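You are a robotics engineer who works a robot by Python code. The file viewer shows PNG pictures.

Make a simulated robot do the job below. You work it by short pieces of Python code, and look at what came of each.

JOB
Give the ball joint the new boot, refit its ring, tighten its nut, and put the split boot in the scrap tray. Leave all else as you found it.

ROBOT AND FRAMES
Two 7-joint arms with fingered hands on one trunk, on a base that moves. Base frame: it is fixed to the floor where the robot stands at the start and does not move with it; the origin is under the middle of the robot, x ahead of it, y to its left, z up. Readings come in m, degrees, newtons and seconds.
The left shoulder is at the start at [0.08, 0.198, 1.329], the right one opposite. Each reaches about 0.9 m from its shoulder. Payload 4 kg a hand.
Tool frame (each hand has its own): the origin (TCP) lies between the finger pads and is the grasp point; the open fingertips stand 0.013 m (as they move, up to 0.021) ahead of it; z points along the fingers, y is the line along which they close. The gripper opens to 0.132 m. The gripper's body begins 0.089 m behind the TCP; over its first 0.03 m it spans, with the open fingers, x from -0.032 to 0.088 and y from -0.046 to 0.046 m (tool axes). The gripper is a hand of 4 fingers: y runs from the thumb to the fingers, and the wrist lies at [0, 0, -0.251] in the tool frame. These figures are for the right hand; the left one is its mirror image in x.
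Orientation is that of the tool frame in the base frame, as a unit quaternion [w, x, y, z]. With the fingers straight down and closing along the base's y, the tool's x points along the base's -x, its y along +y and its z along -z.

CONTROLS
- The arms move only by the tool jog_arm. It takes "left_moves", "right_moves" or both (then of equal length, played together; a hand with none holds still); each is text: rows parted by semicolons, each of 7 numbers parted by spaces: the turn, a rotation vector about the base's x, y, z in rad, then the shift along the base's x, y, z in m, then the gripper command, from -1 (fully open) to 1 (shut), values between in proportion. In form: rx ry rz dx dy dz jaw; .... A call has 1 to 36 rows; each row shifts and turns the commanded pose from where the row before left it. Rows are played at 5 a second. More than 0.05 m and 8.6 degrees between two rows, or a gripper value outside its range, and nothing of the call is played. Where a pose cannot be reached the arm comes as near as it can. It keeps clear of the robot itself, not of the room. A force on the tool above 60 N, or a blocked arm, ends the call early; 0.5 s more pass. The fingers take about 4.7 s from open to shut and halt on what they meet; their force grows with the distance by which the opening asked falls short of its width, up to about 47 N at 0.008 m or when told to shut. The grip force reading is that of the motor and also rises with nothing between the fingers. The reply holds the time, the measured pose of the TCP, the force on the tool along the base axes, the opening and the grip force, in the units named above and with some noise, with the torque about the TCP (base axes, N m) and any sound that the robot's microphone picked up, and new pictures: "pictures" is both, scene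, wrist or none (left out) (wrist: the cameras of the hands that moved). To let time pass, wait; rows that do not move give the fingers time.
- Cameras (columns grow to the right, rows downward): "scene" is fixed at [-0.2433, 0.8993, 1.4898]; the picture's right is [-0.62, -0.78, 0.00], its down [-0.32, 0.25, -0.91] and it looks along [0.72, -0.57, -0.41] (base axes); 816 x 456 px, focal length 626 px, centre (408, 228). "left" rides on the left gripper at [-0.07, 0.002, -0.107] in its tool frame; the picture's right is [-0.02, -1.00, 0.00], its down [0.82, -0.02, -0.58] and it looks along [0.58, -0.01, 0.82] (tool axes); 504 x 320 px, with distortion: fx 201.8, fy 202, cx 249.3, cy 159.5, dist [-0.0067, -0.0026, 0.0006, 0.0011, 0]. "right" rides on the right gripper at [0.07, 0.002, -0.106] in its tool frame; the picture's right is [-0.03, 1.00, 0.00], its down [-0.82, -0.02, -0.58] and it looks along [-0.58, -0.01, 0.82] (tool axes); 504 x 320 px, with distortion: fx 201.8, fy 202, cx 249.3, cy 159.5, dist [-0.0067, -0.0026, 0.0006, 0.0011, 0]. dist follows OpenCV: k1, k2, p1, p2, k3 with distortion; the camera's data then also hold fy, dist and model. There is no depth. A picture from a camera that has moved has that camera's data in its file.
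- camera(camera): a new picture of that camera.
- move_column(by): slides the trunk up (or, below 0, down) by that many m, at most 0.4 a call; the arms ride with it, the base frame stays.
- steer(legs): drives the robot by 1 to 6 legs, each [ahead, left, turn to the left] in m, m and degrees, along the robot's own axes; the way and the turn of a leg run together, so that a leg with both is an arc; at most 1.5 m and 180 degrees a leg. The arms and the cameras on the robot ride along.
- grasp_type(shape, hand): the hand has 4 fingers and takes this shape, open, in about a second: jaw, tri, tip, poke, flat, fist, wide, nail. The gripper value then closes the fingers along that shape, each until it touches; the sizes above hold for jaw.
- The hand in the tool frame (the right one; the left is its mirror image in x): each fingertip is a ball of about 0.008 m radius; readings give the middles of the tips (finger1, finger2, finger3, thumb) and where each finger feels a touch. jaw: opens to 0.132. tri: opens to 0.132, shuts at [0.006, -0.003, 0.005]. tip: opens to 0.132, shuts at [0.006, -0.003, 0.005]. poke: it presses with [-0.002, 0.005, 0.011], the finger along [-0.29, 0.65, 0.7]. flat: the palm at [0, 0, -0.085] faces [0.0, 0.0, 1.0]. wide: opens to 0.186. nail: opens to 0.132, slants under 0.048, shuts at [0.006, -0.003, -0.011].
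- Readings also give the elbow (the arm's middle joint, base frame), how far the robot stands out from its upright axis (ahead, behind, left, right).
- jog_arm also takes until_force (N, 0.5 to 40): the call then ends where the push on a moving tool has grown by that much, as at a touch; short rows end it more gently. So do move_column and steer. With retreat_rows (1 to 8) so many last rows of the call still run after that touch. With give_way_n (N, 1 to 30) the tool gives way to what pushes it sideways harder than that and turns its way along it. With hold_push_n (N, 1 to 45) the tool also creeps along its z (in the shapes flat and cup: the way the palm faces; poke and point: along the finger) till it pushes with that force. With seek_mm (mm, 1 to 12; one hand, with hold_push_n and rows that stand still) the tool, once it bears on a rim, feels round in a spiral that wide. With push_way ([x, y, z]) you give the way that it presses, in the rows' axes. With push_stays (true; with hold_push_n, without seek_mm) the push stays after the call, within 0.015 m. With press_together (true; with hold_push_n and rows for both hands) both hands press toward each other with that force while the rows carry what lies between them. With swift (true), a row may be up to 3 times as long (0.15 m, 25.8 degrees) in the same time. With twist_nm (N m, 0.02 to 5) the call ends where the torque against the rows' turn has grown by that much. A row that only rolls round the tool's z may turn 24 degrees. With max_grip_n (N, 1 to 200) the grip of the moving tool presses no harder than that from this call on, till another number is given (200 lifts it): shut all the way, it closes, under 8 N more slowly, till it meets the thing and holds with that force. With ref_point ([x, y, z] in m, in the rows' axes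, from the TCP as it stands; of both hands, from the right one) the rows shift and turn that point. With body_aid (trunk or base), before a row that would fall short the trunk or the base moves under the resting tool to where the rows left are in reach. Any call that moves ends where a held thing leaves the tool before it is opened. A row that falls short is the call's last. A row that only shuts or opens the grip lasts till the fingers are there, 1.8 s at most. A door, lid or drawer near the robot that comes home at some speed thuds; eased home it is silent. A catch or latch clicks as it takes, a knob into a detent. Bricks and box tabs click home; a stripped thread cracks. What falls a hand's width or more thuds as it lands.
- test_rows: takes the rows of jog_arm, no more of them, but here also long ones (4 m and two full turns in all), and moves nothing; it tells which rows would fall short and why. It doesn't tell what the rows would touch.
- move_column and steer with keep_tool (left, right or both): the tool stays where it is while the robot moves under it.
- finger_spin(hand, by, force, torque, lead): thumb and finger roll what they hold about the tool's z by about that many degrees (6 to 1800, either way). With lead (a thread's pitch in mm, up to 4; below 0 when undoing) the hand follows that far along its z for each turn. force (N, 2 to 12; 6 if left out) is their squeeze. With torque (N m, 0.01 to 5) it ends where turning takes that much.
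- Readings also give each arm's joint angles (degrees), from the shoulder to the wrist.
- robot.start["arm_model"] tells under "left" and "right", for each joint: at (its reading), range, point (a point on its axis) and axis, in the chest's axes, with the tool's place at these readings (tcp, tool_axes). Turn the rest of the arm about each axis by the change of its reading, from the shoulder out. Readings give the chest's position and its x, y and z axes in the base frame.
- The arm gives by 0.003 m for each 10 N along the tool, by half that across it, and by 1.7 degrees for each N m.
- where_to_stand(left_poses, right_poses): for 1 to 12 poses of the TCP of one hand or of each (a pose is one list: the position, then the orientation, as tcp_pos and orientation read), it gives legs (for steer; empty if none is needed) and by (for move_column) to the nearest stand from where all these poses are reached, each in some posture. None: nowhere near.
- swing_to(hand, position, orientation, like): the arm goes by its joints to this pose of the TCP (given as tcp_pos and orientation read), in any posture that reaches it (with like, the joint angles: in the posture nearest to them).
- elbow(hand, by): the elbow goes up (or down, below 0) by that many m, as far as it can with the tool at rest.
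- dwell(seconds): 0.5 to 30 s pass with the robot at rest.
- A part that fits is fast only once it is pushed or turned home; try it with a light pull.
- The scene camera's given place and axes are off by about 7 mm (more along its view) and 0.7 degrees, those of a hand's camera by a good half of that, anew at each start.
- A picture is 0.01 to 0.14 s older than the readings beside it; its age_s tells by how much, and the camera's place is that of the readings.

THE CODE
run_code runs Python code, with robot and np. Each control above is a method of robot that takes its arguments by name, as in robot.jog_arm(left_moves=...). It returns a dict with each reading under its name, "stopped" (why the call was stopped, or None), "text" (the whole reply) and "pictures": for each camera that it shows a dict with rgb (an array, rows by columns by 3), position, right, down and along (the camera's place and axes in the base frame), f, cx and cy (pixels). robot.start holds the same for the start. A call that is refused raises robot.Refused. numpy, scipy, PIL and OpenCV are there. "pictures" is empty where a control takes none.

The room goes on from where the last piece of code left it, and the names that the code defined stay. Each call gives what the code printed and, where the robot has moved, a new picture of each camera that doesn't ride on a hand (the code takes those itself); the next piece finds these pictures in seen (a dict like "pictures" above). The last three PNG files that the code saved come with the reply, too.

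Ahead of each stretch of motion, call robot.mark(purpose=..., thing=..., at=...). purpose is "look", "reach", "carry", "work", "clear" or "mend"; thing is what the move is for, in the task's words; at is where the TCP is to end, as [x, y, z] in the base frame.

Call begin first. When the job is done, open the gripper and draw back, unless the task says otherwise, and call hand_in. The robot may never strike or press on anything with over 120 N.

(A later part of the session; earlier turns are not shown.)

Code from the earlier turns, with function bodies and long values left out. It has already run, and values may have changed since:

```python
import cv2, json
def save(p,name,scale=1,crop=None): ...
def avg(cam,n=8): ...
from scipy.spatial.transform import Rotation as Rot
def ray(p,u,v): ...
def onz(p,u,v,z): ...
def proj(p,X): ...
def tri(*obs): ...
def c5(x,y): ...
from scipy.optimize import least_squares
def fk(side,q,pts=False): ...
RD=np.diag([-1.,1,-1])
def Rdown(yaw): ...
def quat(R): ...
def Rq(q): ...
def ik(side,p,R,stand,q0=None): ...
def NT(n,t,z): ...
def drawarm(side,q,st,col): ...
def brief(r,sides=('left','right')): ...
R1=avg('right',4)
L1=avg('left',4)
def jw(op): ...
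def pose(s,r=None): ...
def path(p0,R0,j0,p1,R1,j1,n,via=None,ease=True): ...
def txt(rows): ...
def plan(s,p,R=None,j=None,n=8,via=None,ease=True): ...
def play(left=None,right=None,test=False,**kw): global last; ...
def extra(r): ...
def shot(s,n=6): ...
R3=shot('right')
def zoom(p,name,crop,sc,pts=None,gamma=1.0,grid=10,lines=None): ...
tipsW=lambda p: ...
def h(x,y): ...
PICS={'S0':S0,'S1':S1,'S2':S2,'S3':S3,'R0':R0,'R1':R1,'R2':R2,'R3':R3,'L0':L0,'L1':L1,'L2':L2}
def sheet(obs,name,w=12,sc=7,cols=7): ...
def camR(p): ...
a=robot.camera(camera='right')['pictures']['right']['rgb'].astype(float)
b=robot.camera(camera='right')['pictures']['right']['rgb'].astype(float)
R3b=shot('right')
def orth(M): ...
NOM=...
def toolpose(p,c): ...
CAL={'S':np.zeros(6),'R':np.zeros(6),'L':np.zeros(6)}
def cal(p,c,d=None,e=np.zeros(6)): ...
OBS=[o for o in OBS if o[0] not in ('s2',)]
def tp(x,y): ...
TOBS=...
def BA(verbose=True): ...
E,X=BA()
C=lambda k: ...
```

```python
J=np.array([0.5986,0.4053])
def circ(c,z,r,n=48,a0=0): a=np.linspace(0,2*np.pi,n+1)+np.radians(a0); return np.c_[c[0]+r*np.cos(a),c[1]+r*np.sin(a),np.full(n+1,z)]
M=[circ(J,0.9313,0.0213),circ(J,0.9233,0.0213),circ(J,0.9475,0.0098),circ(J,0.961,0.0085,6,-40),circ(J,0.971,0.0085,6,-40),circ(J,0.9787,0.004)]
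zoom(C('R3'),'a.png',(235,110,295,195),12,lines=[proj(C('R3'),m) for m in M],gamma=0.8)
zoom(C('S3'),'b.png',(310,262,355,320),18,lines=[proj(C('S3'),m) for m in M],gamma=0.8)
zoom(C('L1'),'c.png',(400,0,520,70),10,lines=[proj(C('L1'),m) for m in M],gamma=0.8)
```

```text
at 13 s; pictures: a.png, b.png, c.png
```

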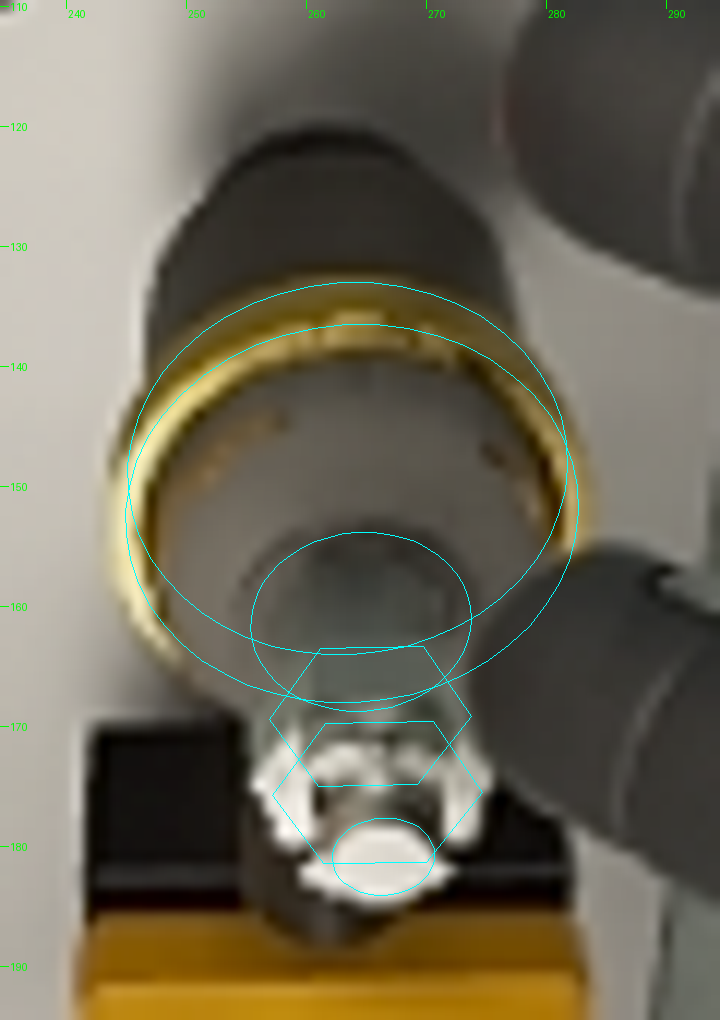

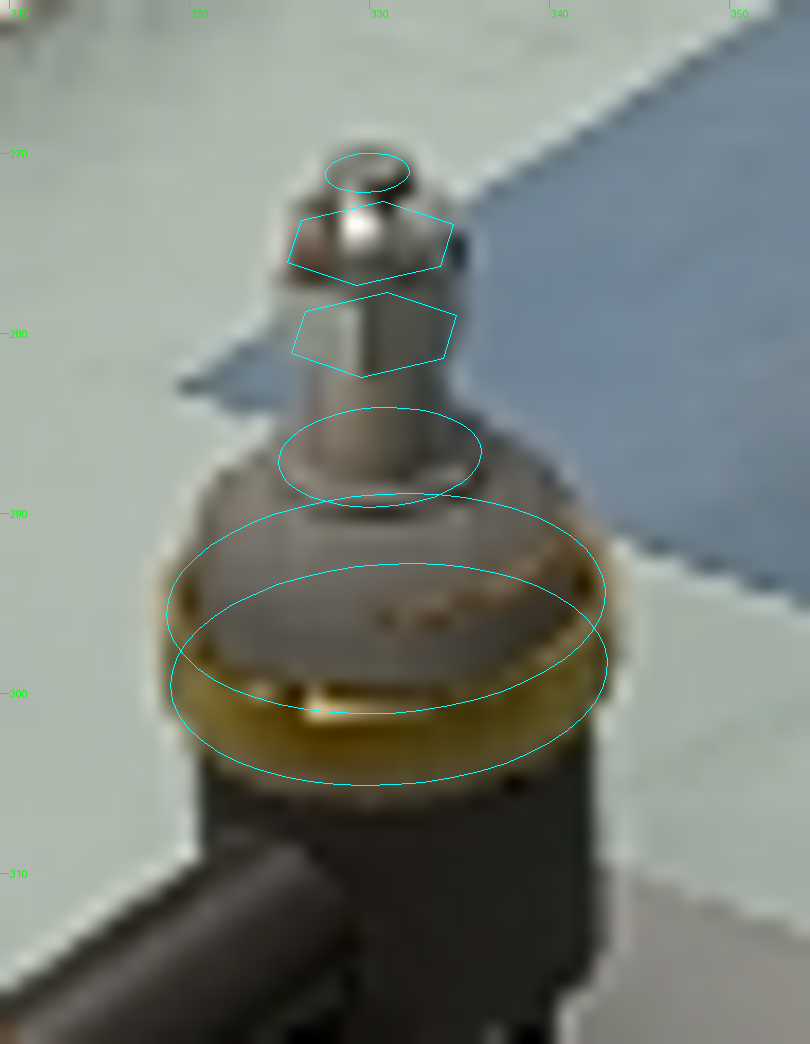

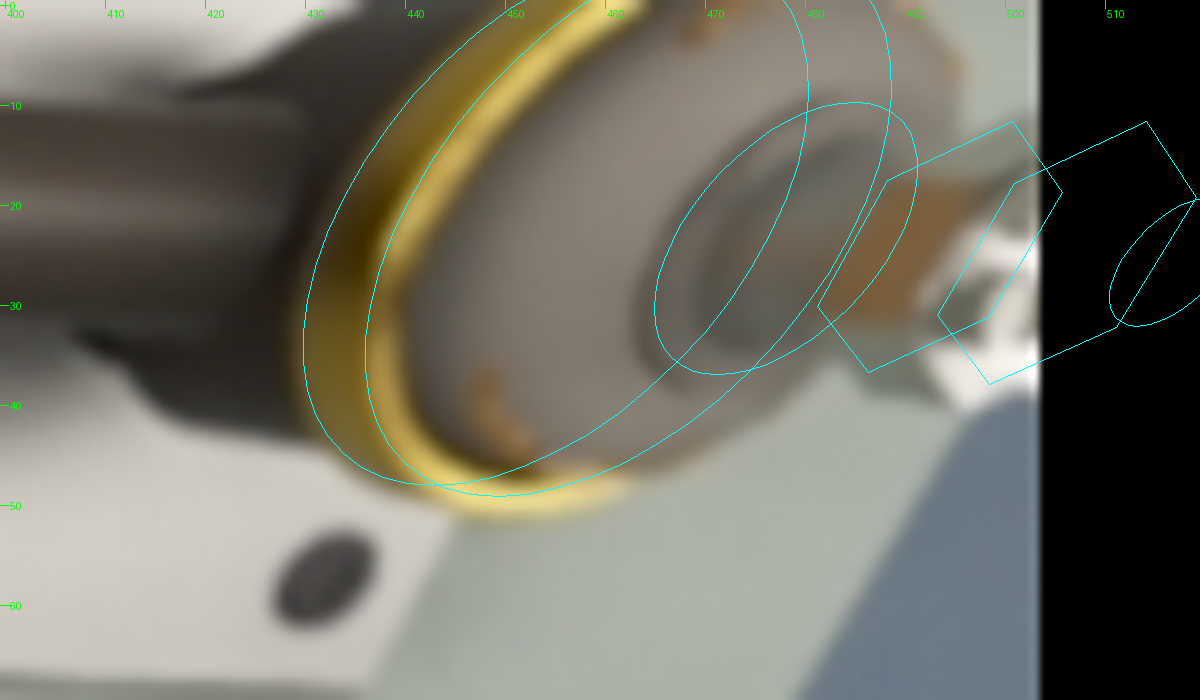

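```python
def pinch_tcp(c,z,yaw,off=0.018): R=Rdown(yaw); return np.array([c[0],c[1],z])-R@[off,0,0.005]
tgt=pinch_tcp(J,0.967,141)
robot.mark(purpose='reach',thing='nut',at=tgt.tolist())
rr=plan('right',tgt,Rdown(141),jw(0.031),9,via=[tgt+[0,0,0.045],tgt+[0,0,0.035]])
r=play(right=rr); print(tgt,r['right_fingertips'])
def snap(k):
    PICS[k]=shot({'S':'scene','R':'right','L':'left'}[k[0]],4); return C(k)
p=snap('R4');s=snap('S4'); print(p['tcp'],p['tcp']+p['R']@[0.018,0,0.005])
def nutM(a0=21,dz=0,c=None):
    c=J if c is None else c
    return [circ(c,0.9617+dz,0.0098,6,a0),circ(c,0.970+dz,0.0098,6,a0)]
M=[circ(J,0.9315,0.0228),circ(J,0.9787,0.004)]+nutM()
zoom(p,'a.png',(210,65,290,150),11,lines=[proj(p,m) for m in M],gamma=0.8)
zoom(p,'c.png',(210,65,290,150),11,gamma=0.8)
zoom(s,'b.png',(290,240,370,320),10,lines=[proj(s,m) for m in M],gamma=0.8)
```

```text
t 15.2 stopped: None
  right [0.5852, 0.4162, 0.9728] yaw/tilt [141.1   0.2   0.2] F [0.2, -0.1, -0.3] T [0.03, 0.03, 0.02] open 0.0298 gf 0.0 q [-51.1, 24.2, 32.5, 49.2, 130.4, 134.1, -29.8]
   >> right joints allow a turn about the tool's z of: [210.0, -150.0]
[0.5846 0.4166 0.972 ] [[0.0185, 0.0239, 0.0056], [-0.0174, 0.023, 0.0054], [-0.0184, -0.0231, 0.0048], [0.0173, -0.0237, 0.0063]]
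[0.5856 0.4164 0.9726] [0.5995 0.405  0.9675]
at 15 s; pictures: scene, a.png, c.png, b.png
```

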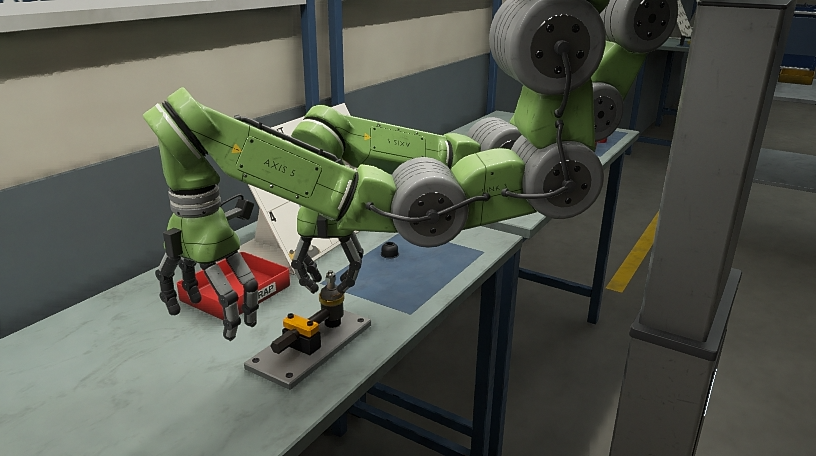

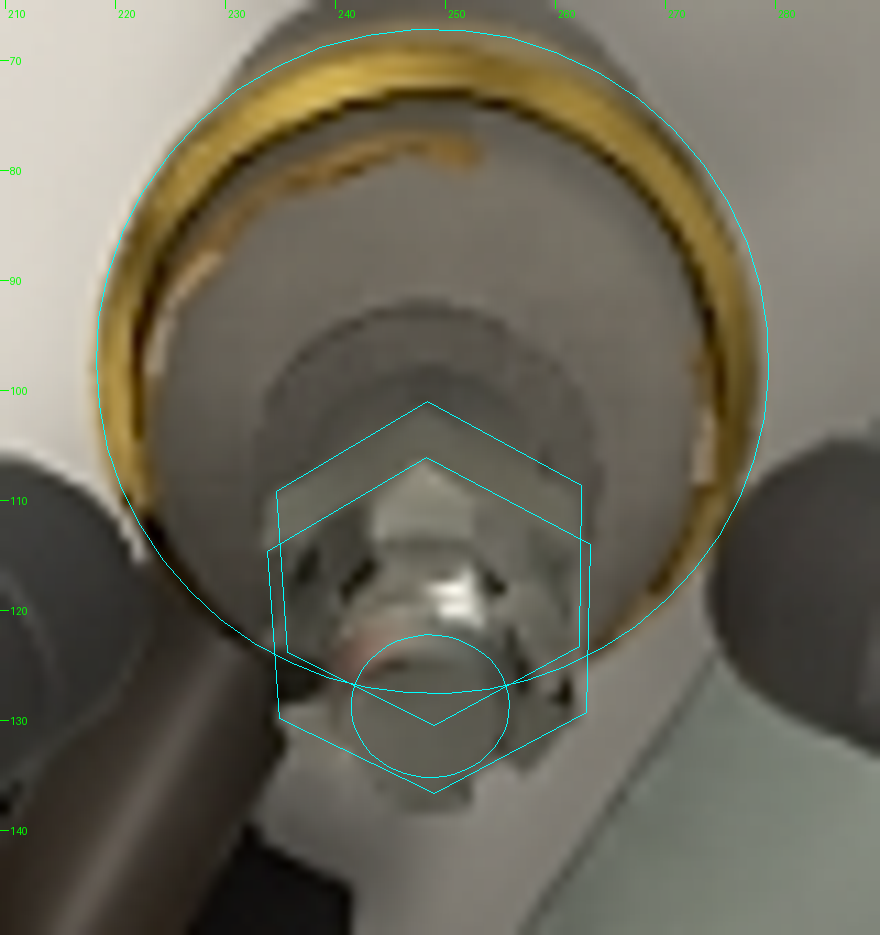

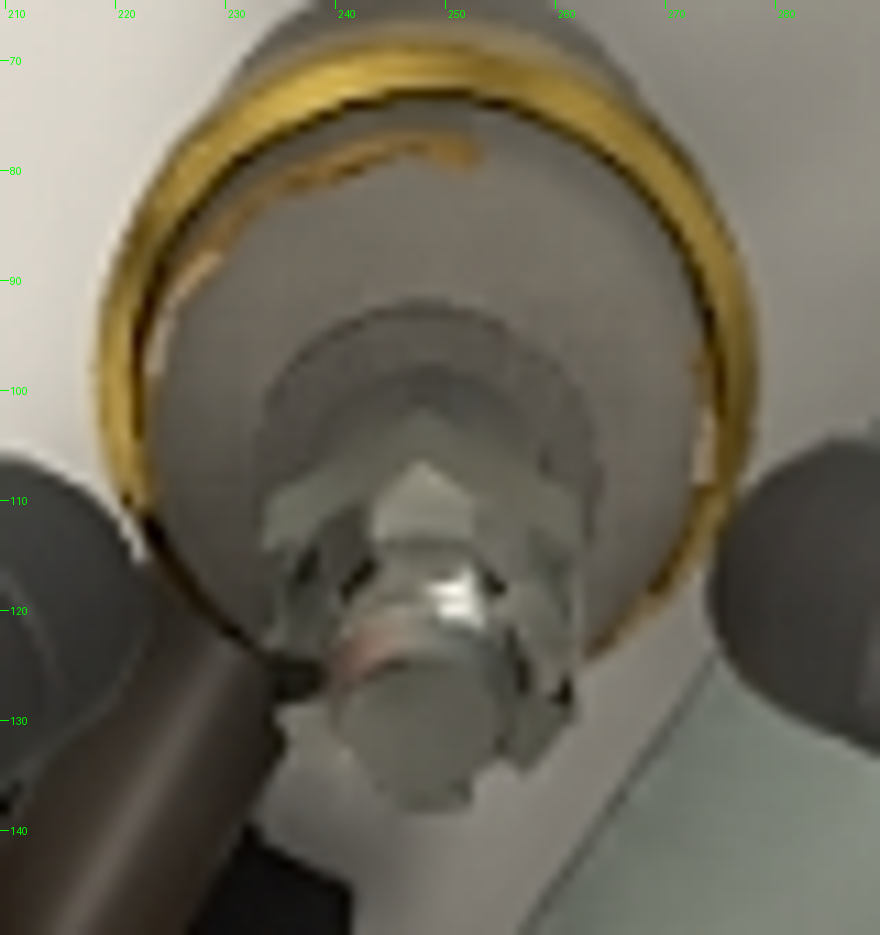

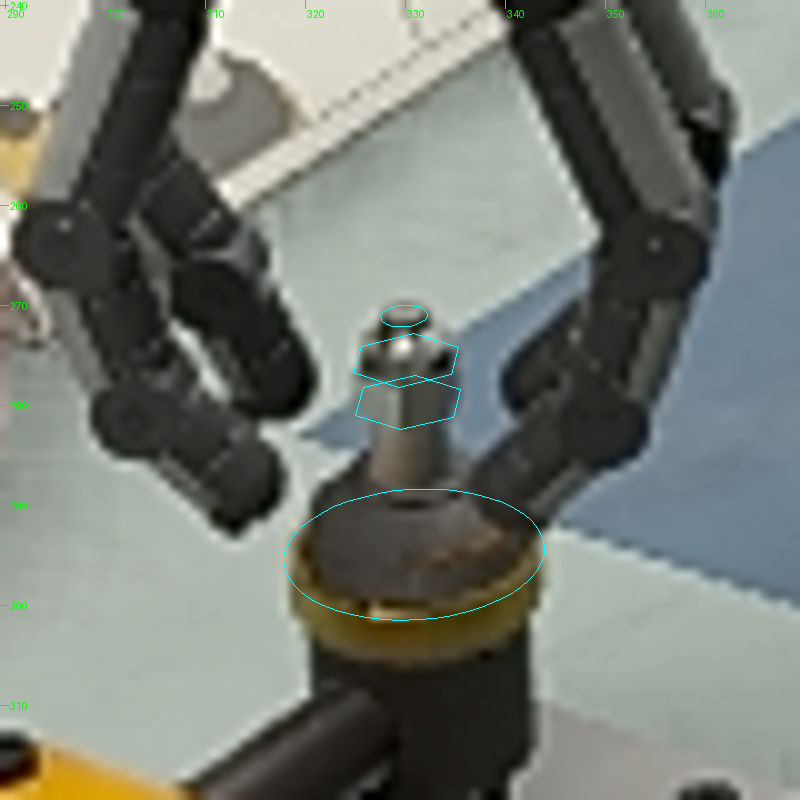

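```python
robot.mark(purpose='work',thing='nut',at=(tgt+[0,0,0.005]).tolist())
rr=plan('right',pose('right')[0]+[0,0,-0.001],None,jw(0.022),3)
r=play(right=rr)
r=robot.finger_spin(hand='right',by=-90,force=10,lead=-1.5); last=r; brief(r,['right']); extra(r); print(r['right_fingertips'])
p=snap('R5');s=snap('S5'); print(p['tcp'],p['tcp']+p['R']@[0.018,0,0.005])
zoom(p,'a.png',(210,65,290,150),11,gamma=0.8)
zoom(s,'b.png',(290,240,370,320),10,gamma=0.8)
```

```text
t 16.3 stopped: None
  right [0.5844, 0.415, 0.9694] yaw/tilt [141.    0.2   0.2] F [-0.1, -0.4, -0.7] T [0.01, -0.02, 0.01] open 0.0211 gf 0.0 q [-51.1, 24.2, 32.2, 49.4, 130.7, 133.8, -29.4]
   >> right joints allow a turn about the tool's z of: [210.0, -150.0]
t 28.0 stopped: None
  right [0.5898, 0.4014, 0.9709] yaw/tilt [-130.1   -0.1    0. ] F [0.8, -0.4, 0.1] T [0.01, -0.05, 0.0] open 0.0178 gf 0.0 q [-50.3, 17.2, 46.8, 39.1, 133.3, 129.4, -116.3]
   >> left_mean force: [-0.18, -0.13, 0.3]
   >> right_mean force: [2.75, 2.41, -0.07]
   >> fingers rolled: -90.0
   >> strokes: 3
[[0.0176, 0.0195, 0.0057], [-0.0186, 0.0163, 0.0049], [-0.0174, -0.0159, 0.0048], [0.0189, -0.0147, 0.0055]]
[0.59   0.402  0.9712] [0.6016 0.4158 0.9662]
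at 28 s; pictures: scene, a.png, b.png
```

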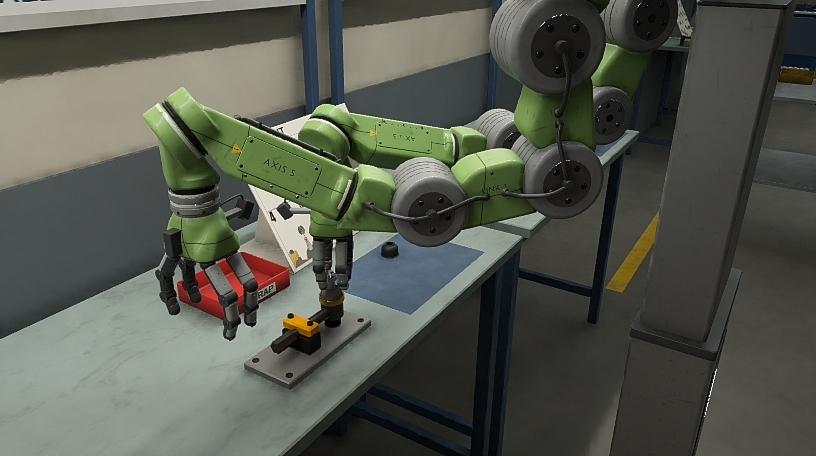

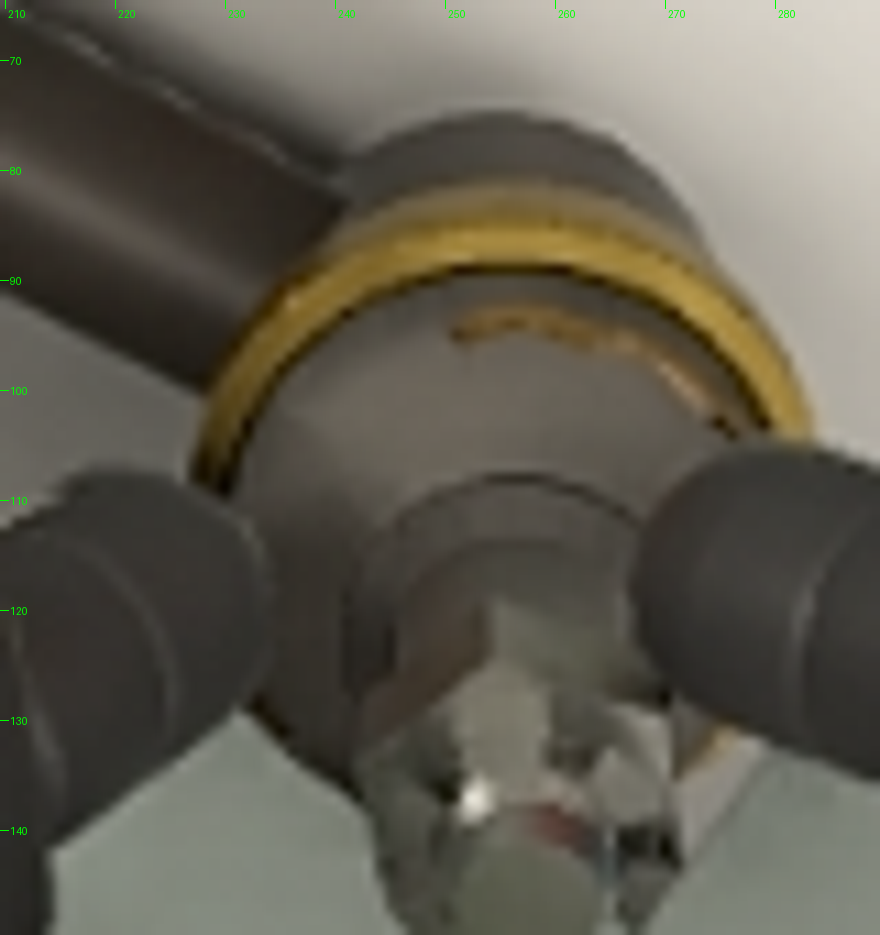

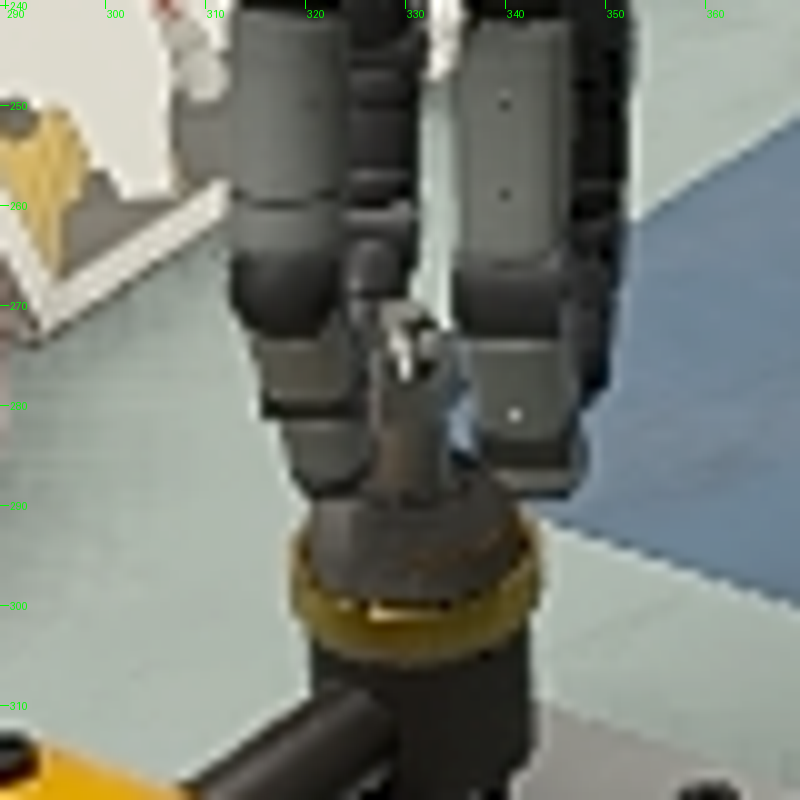

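```python
print(last['text'])
M=[circ(J,0.9315,0.0228),circ(J,0.9787,0.004)]+nutM(56)
zoom(p,'a.png',(215,75,295,165),11,lines=[proj(p,m) for m in M],gamma=0.7)
```

```text
clock: 28.0
left_tcp_pos: [0.4961, 0.651, 1.0398]
left_orientation: [0.002, 0.575, 0.818, -0.001]
left_force: [0.5, 0.5, -0.1]
left_mean force: [-0.18, -0.13, 0.3]
left_ft_torque: [0.01, -0.03, 0.02]
left_opening: 0.0892
left_gripper_force: 0.0
left_shape: jaw
left_fingertips: [[-0.0184, 0.0523, 0.0043], [0.018, 0.0529, 0.0048], [0.0181, -0.0539, 0.0049], [-0.0186, -0.0522, 0.0049]]
left_joint angles: [39.5, -9.8, 75.8, 50.4, 69.4, -158.5, 29.6]
left_elbow: [0.347, 0.4008, 1.188]
right_tcp_pos: [0.5898, 0.4014, 0.9709]
right_orientation: [0.0, 0.907, 0.422, 0.001]
right_force: [0.8, -0.4, 0.1]
right_mean force: [2.75, 2.41, -0.07]
right_ft_torque: [0.01, -0.05, 0.0]
right_opening: 0.0178
right_gripper_force: 0.0
right_shape: tip
right_fingertips: [[0.0176, 0.0195, 0.0057], [-0.0186, 0.0163, 0.0049], [-0.0174, -0.0159, 0.0048], [0.0189, -0.0147, 0.0055]]
right_joint angles: [-50.3, 17.2, 46.8, 39.1, 133.3, 129.4, -116.3]
right_elbow: [0.4863, 0.114, 1.1896]
trunk travel left (down, up): [-0.8, 0.04]
robot x, y, heading: [0.2697, 0.0659, 20.1]
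stands out: [0.504, 0.275, 0.533, 0.291]
chest position: [0.2702, 0.0698, 1.3893]
chest axes: [[0.9403, 0.3403, -0.0021], [-0.3403, 0.9403, -0.0019], [0.0013, 0.0025, 1.0]]
fingers rolled: -90.0
strokes: 3
at 28 s; pictures: a.png
```

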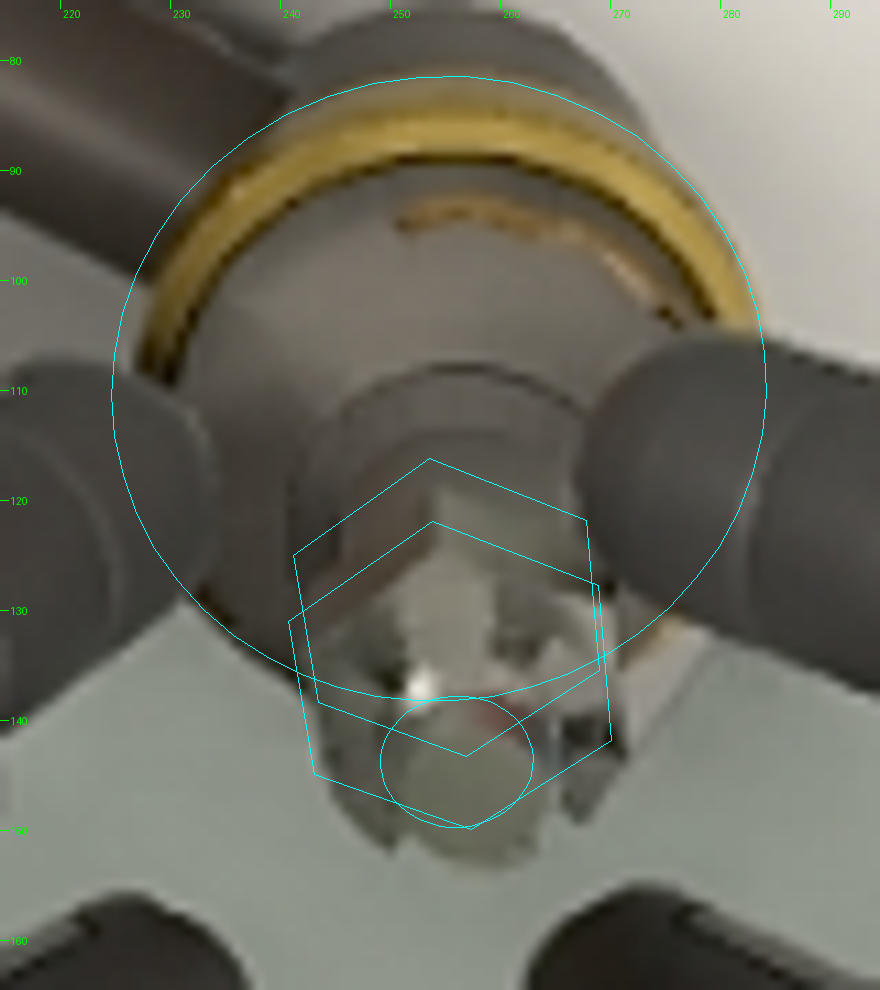

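```python
PIN=np.array([0.018,0,0.005])
def yawof(R): return Rot.from_matrix(R@RD.T).as_euler('zyx',degrees=True)[0]
def ramp(total,step,edge=2):
    n=int(np.ceil(abs(total)/step))+edge
    w=np.ones(n)
    for i in range(edge): w[i]=w[-1-i]=(i+1)/(edge+1)
    return w/w.sum()*total
def zrow(deg,d=(0,0,0),j=0): return np.r_[0,0,np.radians(deg),d,j]
robot.mark(purpose='work',thing='nut',at=pinch_tcp(J,0.9665,-1).tolist())
sh=np.array([J[0]-0.0003,J[1]-0.0007,0.9665])-(p['tcp']+p['R']@PIN); print(sh)
jo=jw(0.031)
rows=[zrow(0,sh*0.1,jo),zrow(-3,sh*0.3,jo),zrow(-8,sh*0.3,jo),zrow(-8,sh*0.3,jo)]+[zrow(a,j=jo) for a in ramp(-231+19,22)]
try:
    r=play(right=rows,ref_point=(pose('right')[1]@PIN).tolist())
except robot.Refused as e:
    print('refused',e)
p=snap('R6');s=snap('S6'); print(p['tcp'],p['tcp']+p['R']@PIN)
M=[circ(J,0.9315,0.0228),circ(J,0.9787,0.004)]+nutM(59)
zoom(p,'a.png',(210,65,290,150),11,lines=[proj(p,m) for m in M],gamma=0.7)
```

```text
[-0.0033 -0.0112  0.0003]
refused row 6 steps farther than a row can; nothing moved
[0.59   0.402  0.9712] [0.6016 0.4158 0.9662]
at 28 s; pictures: scene, a.png
```

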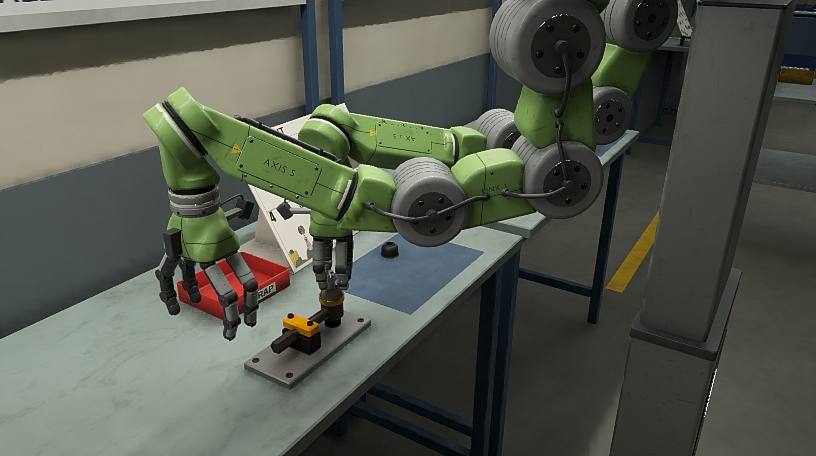

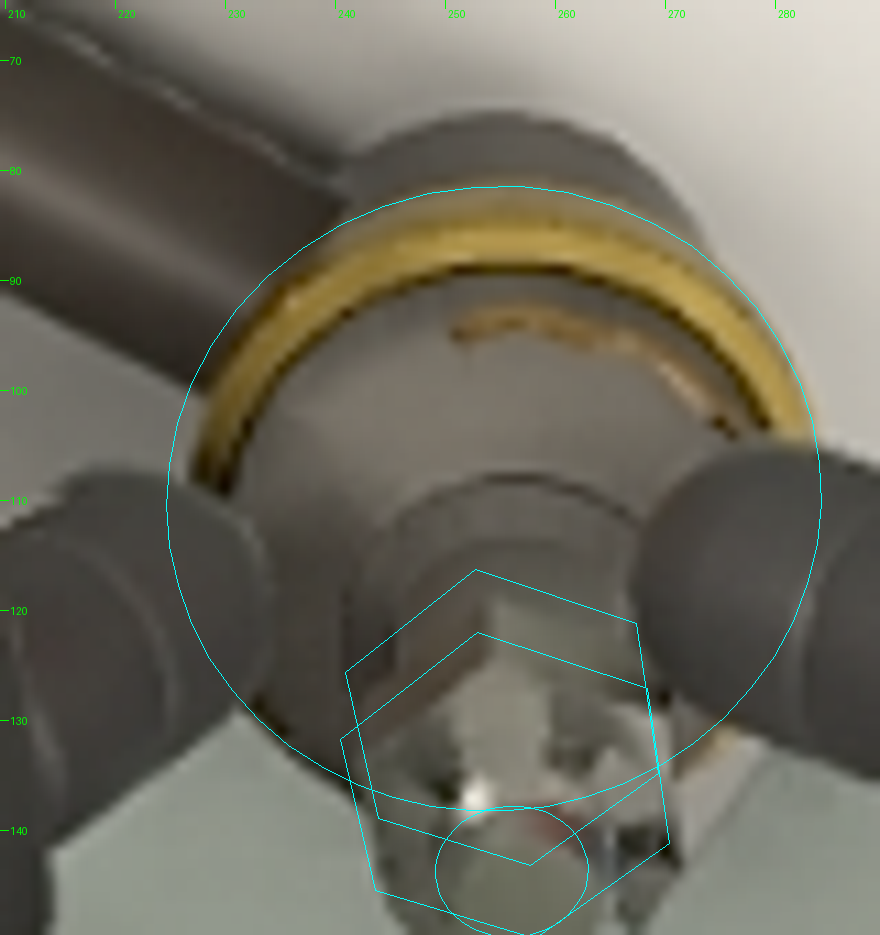

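```python
rows=[zrow(0,sh*0.1,jo),zrow(-3,sh*0.3,jo),zrow(-6,sh*0.3,jo),zrow(-10,sh*0.3,jo)]+[zrow(a,j=jo) for a in ramp(-231+19,17,1)]
r=play(right=rows,ref_point=(pose('right')[1]@PIN).tolist(),swift=True)
p=snap('R6');s=snap('S6'); print(p['tcp'],p['tcp']+p['R']@PIN)
M=[circ(J,0.9315,0.0228),circ(J,0.9787,0.004)]+nutM(59)
zoom(p,'a.png',(200,65,300,150),10,lines=[proj(p,m) for m in M],gamma=0.7)
```

```text
t 32.0 stopped: None
  right [0.6157, 0.4046, 0.9702] yaw/tilt [-1.5  0.1  0. ] F [-0.4, -0.1, -0.5] T [0.01, 0.01, 0.0] open 0.0312 gf 0.1 q [-47.7, 31.7, 14.0, 63.7, 125.5, 140.8, 104.6]
   >> right joints allow a turn about the tool's z of: [70.0, -290.0]
[0.6161 0.4054 0.9707] [0.5981 0.4059 0.9657]
at 32 s; pictures: scene, a.png
```

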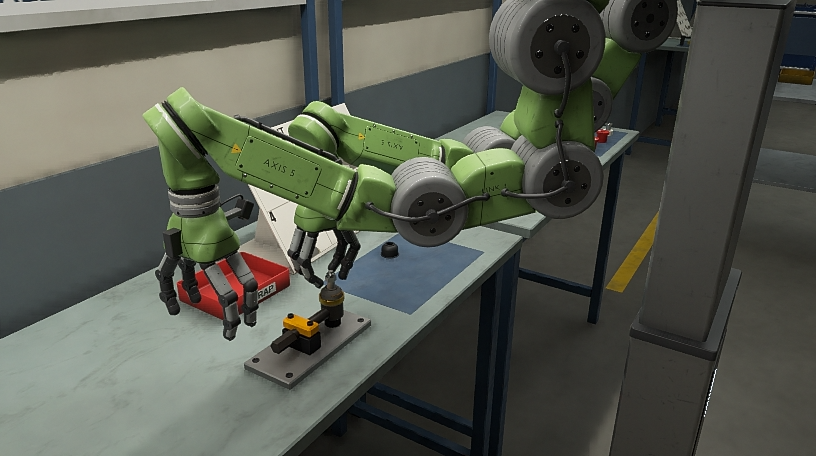

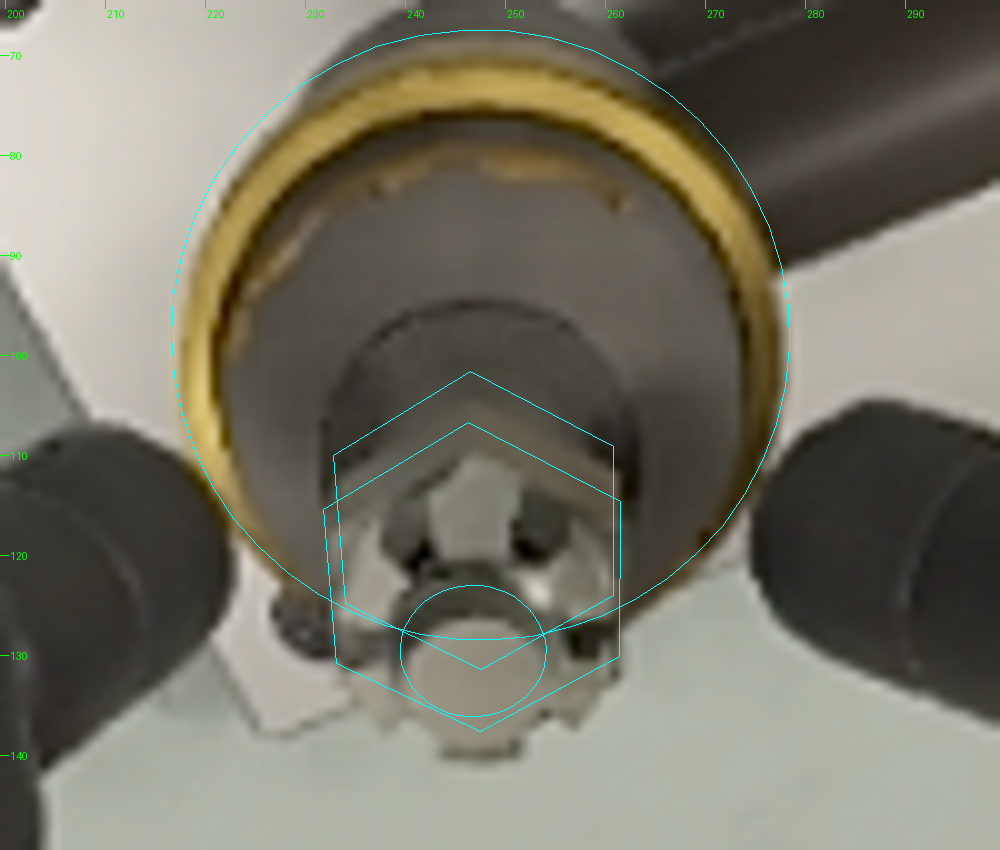

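```python
robot.mark(purpose='work',thing='nut',at=pinch_tcp(J,0.9675,269).tolist())
d=pose('right')[1]@[-0.0008,-0.0008,0]
r=play(right=[zrow(0,d,jw(0.024)),zrow(0,j=1),zrow(0,j=1)],max_grip_n=15); print(r['right_fingertips'])
p=snap('R7'); print(p['tcp']+p['R']@PIN)
zoom(p,'a.png',(200,65,300,150),8,gamma=0.7)
def turn(deg,pitch=0.0015,j=1,step=8.5,edge=1,extra_d=np.zeros(3),**kw):
    A=ramp(deg,step,edge) if abs(deg)<290 else np.full(36,deg/36)
    return play(right=[zrow(a,np.array([0,0,a/360*pitch])+extra_d*a/deg,j) for a in A],ref_point=(pose('right')[1]@PIN).tolist(),**kw)
r=turn(270,twist_nm=0.6); print(r['right_fingertips'])
p=snap('R8');s=snap('S8'); print(p['tcp']+p['R']@PIN)
zoom(p,'b.png',(200,65,300,150),8,gamma=0.7)
```

```text
t 34.0 stopped: None
  right [0.6169, 0.404, 0.9691] yaw/tilt [-1.   0.  -0.1] F [0.0, -2.4, 0.6] T [-0.02, -0.07, 0.03] open 0.0087 gf 15.3 q [-47.6, 31.4, 14.2, 63.8, 125.3, 140.9, 103.9]
   >> left_mean force: [-0.06, 0.08, 0.16]
   >> right_mean force: [0.14, -2.37, 0.08]
   >> right_touch: [[0.017, 0.0098, 0.003], -, -, [0.0189, -0.0072, 0.0055]]
   >> right joints allow a turn about the tool's z of: [70.0, -290.0]
[[0.0174, 0.0153, 0.0028], [-0.0178, 0.0059, 0.0035], [-0.0178, -0.005, 0.0034], [0.0185, -0.0115, 0.0053]]
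[0.5991 0.4041 0.9648]
t 41.0 stopped: None
  right [0.5967, 0.3874, 0.9723] yaw/tilt [-91.    0.2  -0.3] F [-1.1, 1.7, 0.0] T [-0.02, 0.0, -0.01] open 0.0082 gf 15.4 q [-48.8, 12.7, 54.5, 35.1, 134.0, 128.4, -156.3]
   >> right_touch: [[0.0189, 0.0109, 0.0042], -, -, [0.0179, -0.0069, 0.0052]]
   >> right joints allow a turn about the tool's z of: [340.0, -20.0]
[[0.0181, 0.0143, 0.0031], [-0.0178, 0.0059, 0.0035], [-0.0178, -0.005, 0.0034], [0.0185, -0.0115, 0.0053]]
[0.5976 0.4053 0.9669]
at 41 s; pictures: scene, a.png, b.png
```

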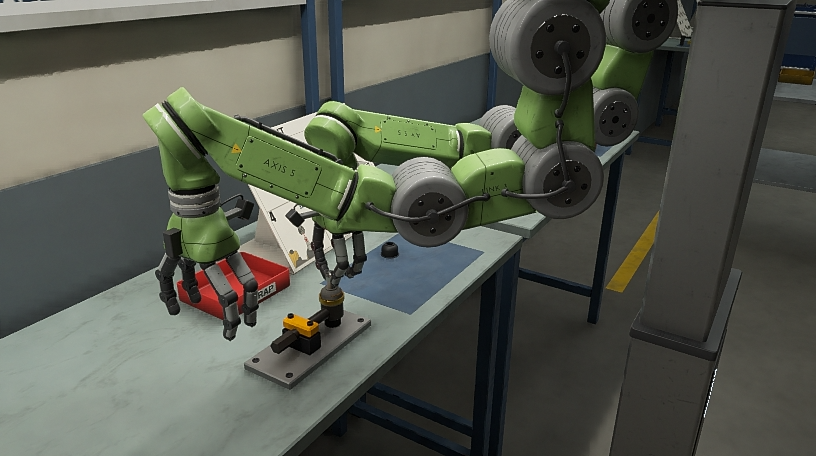

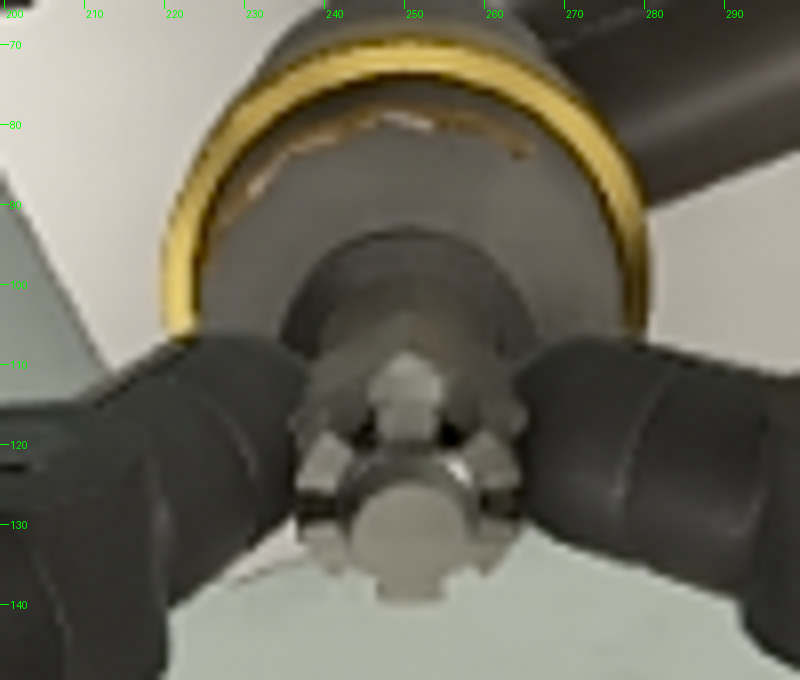

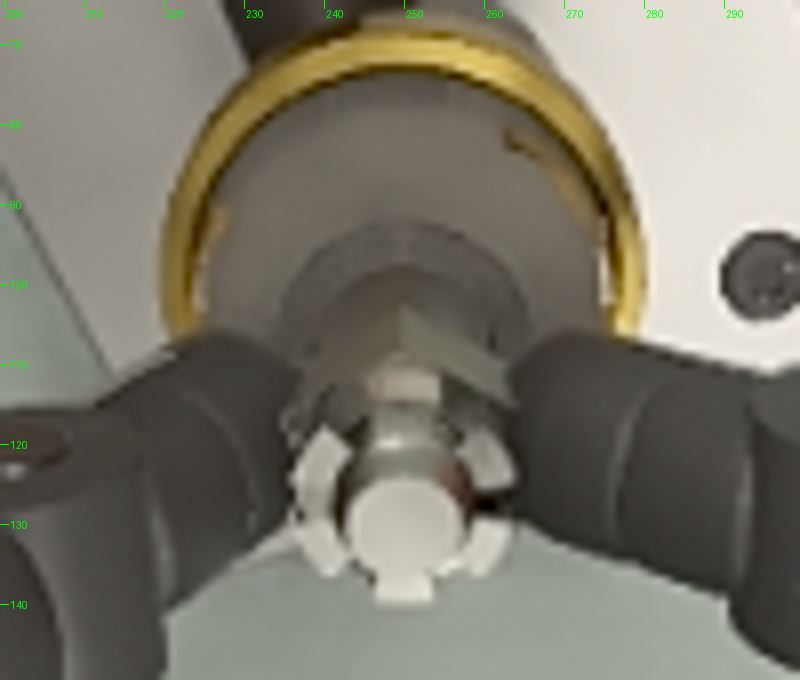

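```python
r=play(right=[zrow(0,(0,0,0.0015),1),zrow(0,j=1),zrow(0,j=1),zrow(0,j=1)]); print(r['right_fingertips'])
p=snap('R9'); print(p['tcp']+p['R']@PIN)
zoom(p,'b.png',(200,65,300,150),8,gamma=0.7)
```

```text
t 41.8 stopped: None
  right [0.5966, 0.3872, 0.9726] yaw/tilt [-91.1   0.1  -0.6] F [-1.1, 2.4, -1.4] T [-0.01, 0.03, 0.0] open 0.0081 gf 15.3 q [-48.9, 12.6, 54.7, 35.0, 133.7, 128.6, -156.3]
   >> left_mean force: [-0.37, 0.18, -0.09]
   >> right_mean force: [-1.57, 2.54, -1.93]
   >> right_touch: [[0.018, 0.0095, 0.0038], -, -, [0.0187, -0.0078, 0.0051]]
   >> right joints allow a turn about the tool's z of: [340.0, -20.0]
[[0.0181, 0.0143, 0.0031], [-0.0178, 0.0059, 0.0035], [-0.0178, -0.005, 0.0034], [0.0185, -0.0115, 0.0053]]
[0.5973 0.4054 0.9675]
at 42 s; pictures: scene, b.png
```

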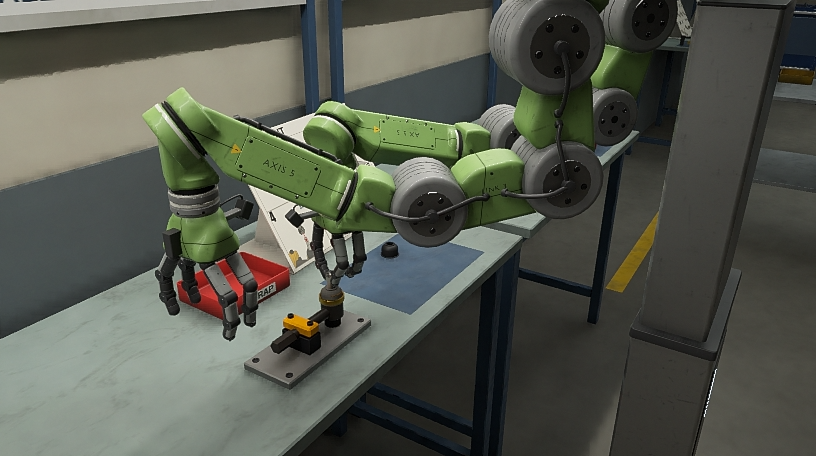

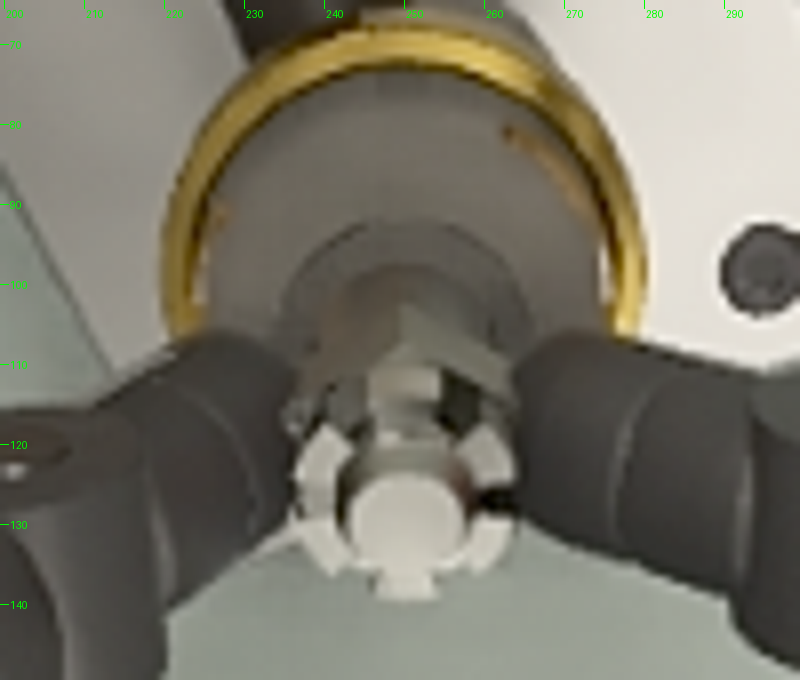

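```python
TURN=38+270; NP=[10]
def pin_now():
    k='R%d'%NP[0]; NP[0]+=1; p=snap(k); return p,p['tcp']+p['R']@PIN
def windback(deg,dz):
    jo=jw(0.029); A=ramp(deg,19,2)
    rows=[zrow(0,j=jo)]+[zrow(a,np.array(dz)*a/deg,jo) for a in A]
    return play(right=rows,ref_point=(pose('right')[1]@PIN).tolist(),swift=True)
def regrip(z,f=15):
    p,c=pin_now(); d=(np.r_[J,z]-c)*0.6; print('  pinch',c,'corr',d)
    return play(right=[zrow(0,d,jw(0.023)),zrow(0,j=1)],max_grip_n=f)
r=windback(-300,[0,0,-0.0012])
r=regrip(0.9655+0.0015*TURN/360)
r=turn(300,extra_d=np.array([0,0,0.0015]),twist_nm=0.6); TURN+=300
p,c=pin_now(); print(c); s=snap('S9')
zoom(PICS['R10'],'a.png',(200,65,300,150),8,gamma=0.7)
zoom(p,'b.png',(200,65,300,150),8,gamma=0.7)
zoom(s,'c.png',(300,250,360,310),12,gamma=0.8)
```

```text
t 46.8 stopped: None
  right [0.6144, 0.3942, 0.9699] yaw/tilt [-31.4   0.   -0.1] F [0.4, -0.4, 0.1] T [-0.01, 0.01, 0.01] open 0.0298 gf 0.1 q [-47.5, 30.4, 11.9, 69.1, 122.4, 144.6, 131.3]
   >> right joints allow a turn about the tool's z of: [40.0, -320.0]
  pinch [0.5989 0.4037 0.9653] corr [-0.0002  0.001   0.0009]
t 49.7 stopped: None
  right [0.6145, 0.3938, 0.9697] yaw/tilt [-31.2  -0.2  -0.1] F [0.5, 0.0, 0.6] T [-0.03, -0.07, -0.05] open 0.0091 gf 14.9 q [-47.6, 30.7, 11.8, 68.7, 122.3, 144.6, 131.2]
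   >> right_touch: [[0.0182, 0.0093, 0.0051], -, -, [0.0188, -0.0079, 0.0038]]
   >> right joints allow a turn about the tool's z of: [40.0, -320.0]
t 57.3 stopped: None
  right [0.5979, 0.3865, 0.9745] yaw/tilt [-91.6   0.2  -0.4] F [0.2, 0.6, -5.8] T [-0.08, -0.02, -0.01] open 0.008 gf 15.0 q [-48.8, 12.5, 55.1, 35.1, 133.5, 129.2, -156.3]
   >> right_touch: [[0.0189, 0.0092, 0.0056], -, -, [0.0179, -0.0086, 0.0056]]
   >> right joints allow a turn about the tool's z of: [340.0, -20.0]
[0.5986 0.4047 0.9694]
at 57 s; pictures: scene, a.png, b.png, c.png
```

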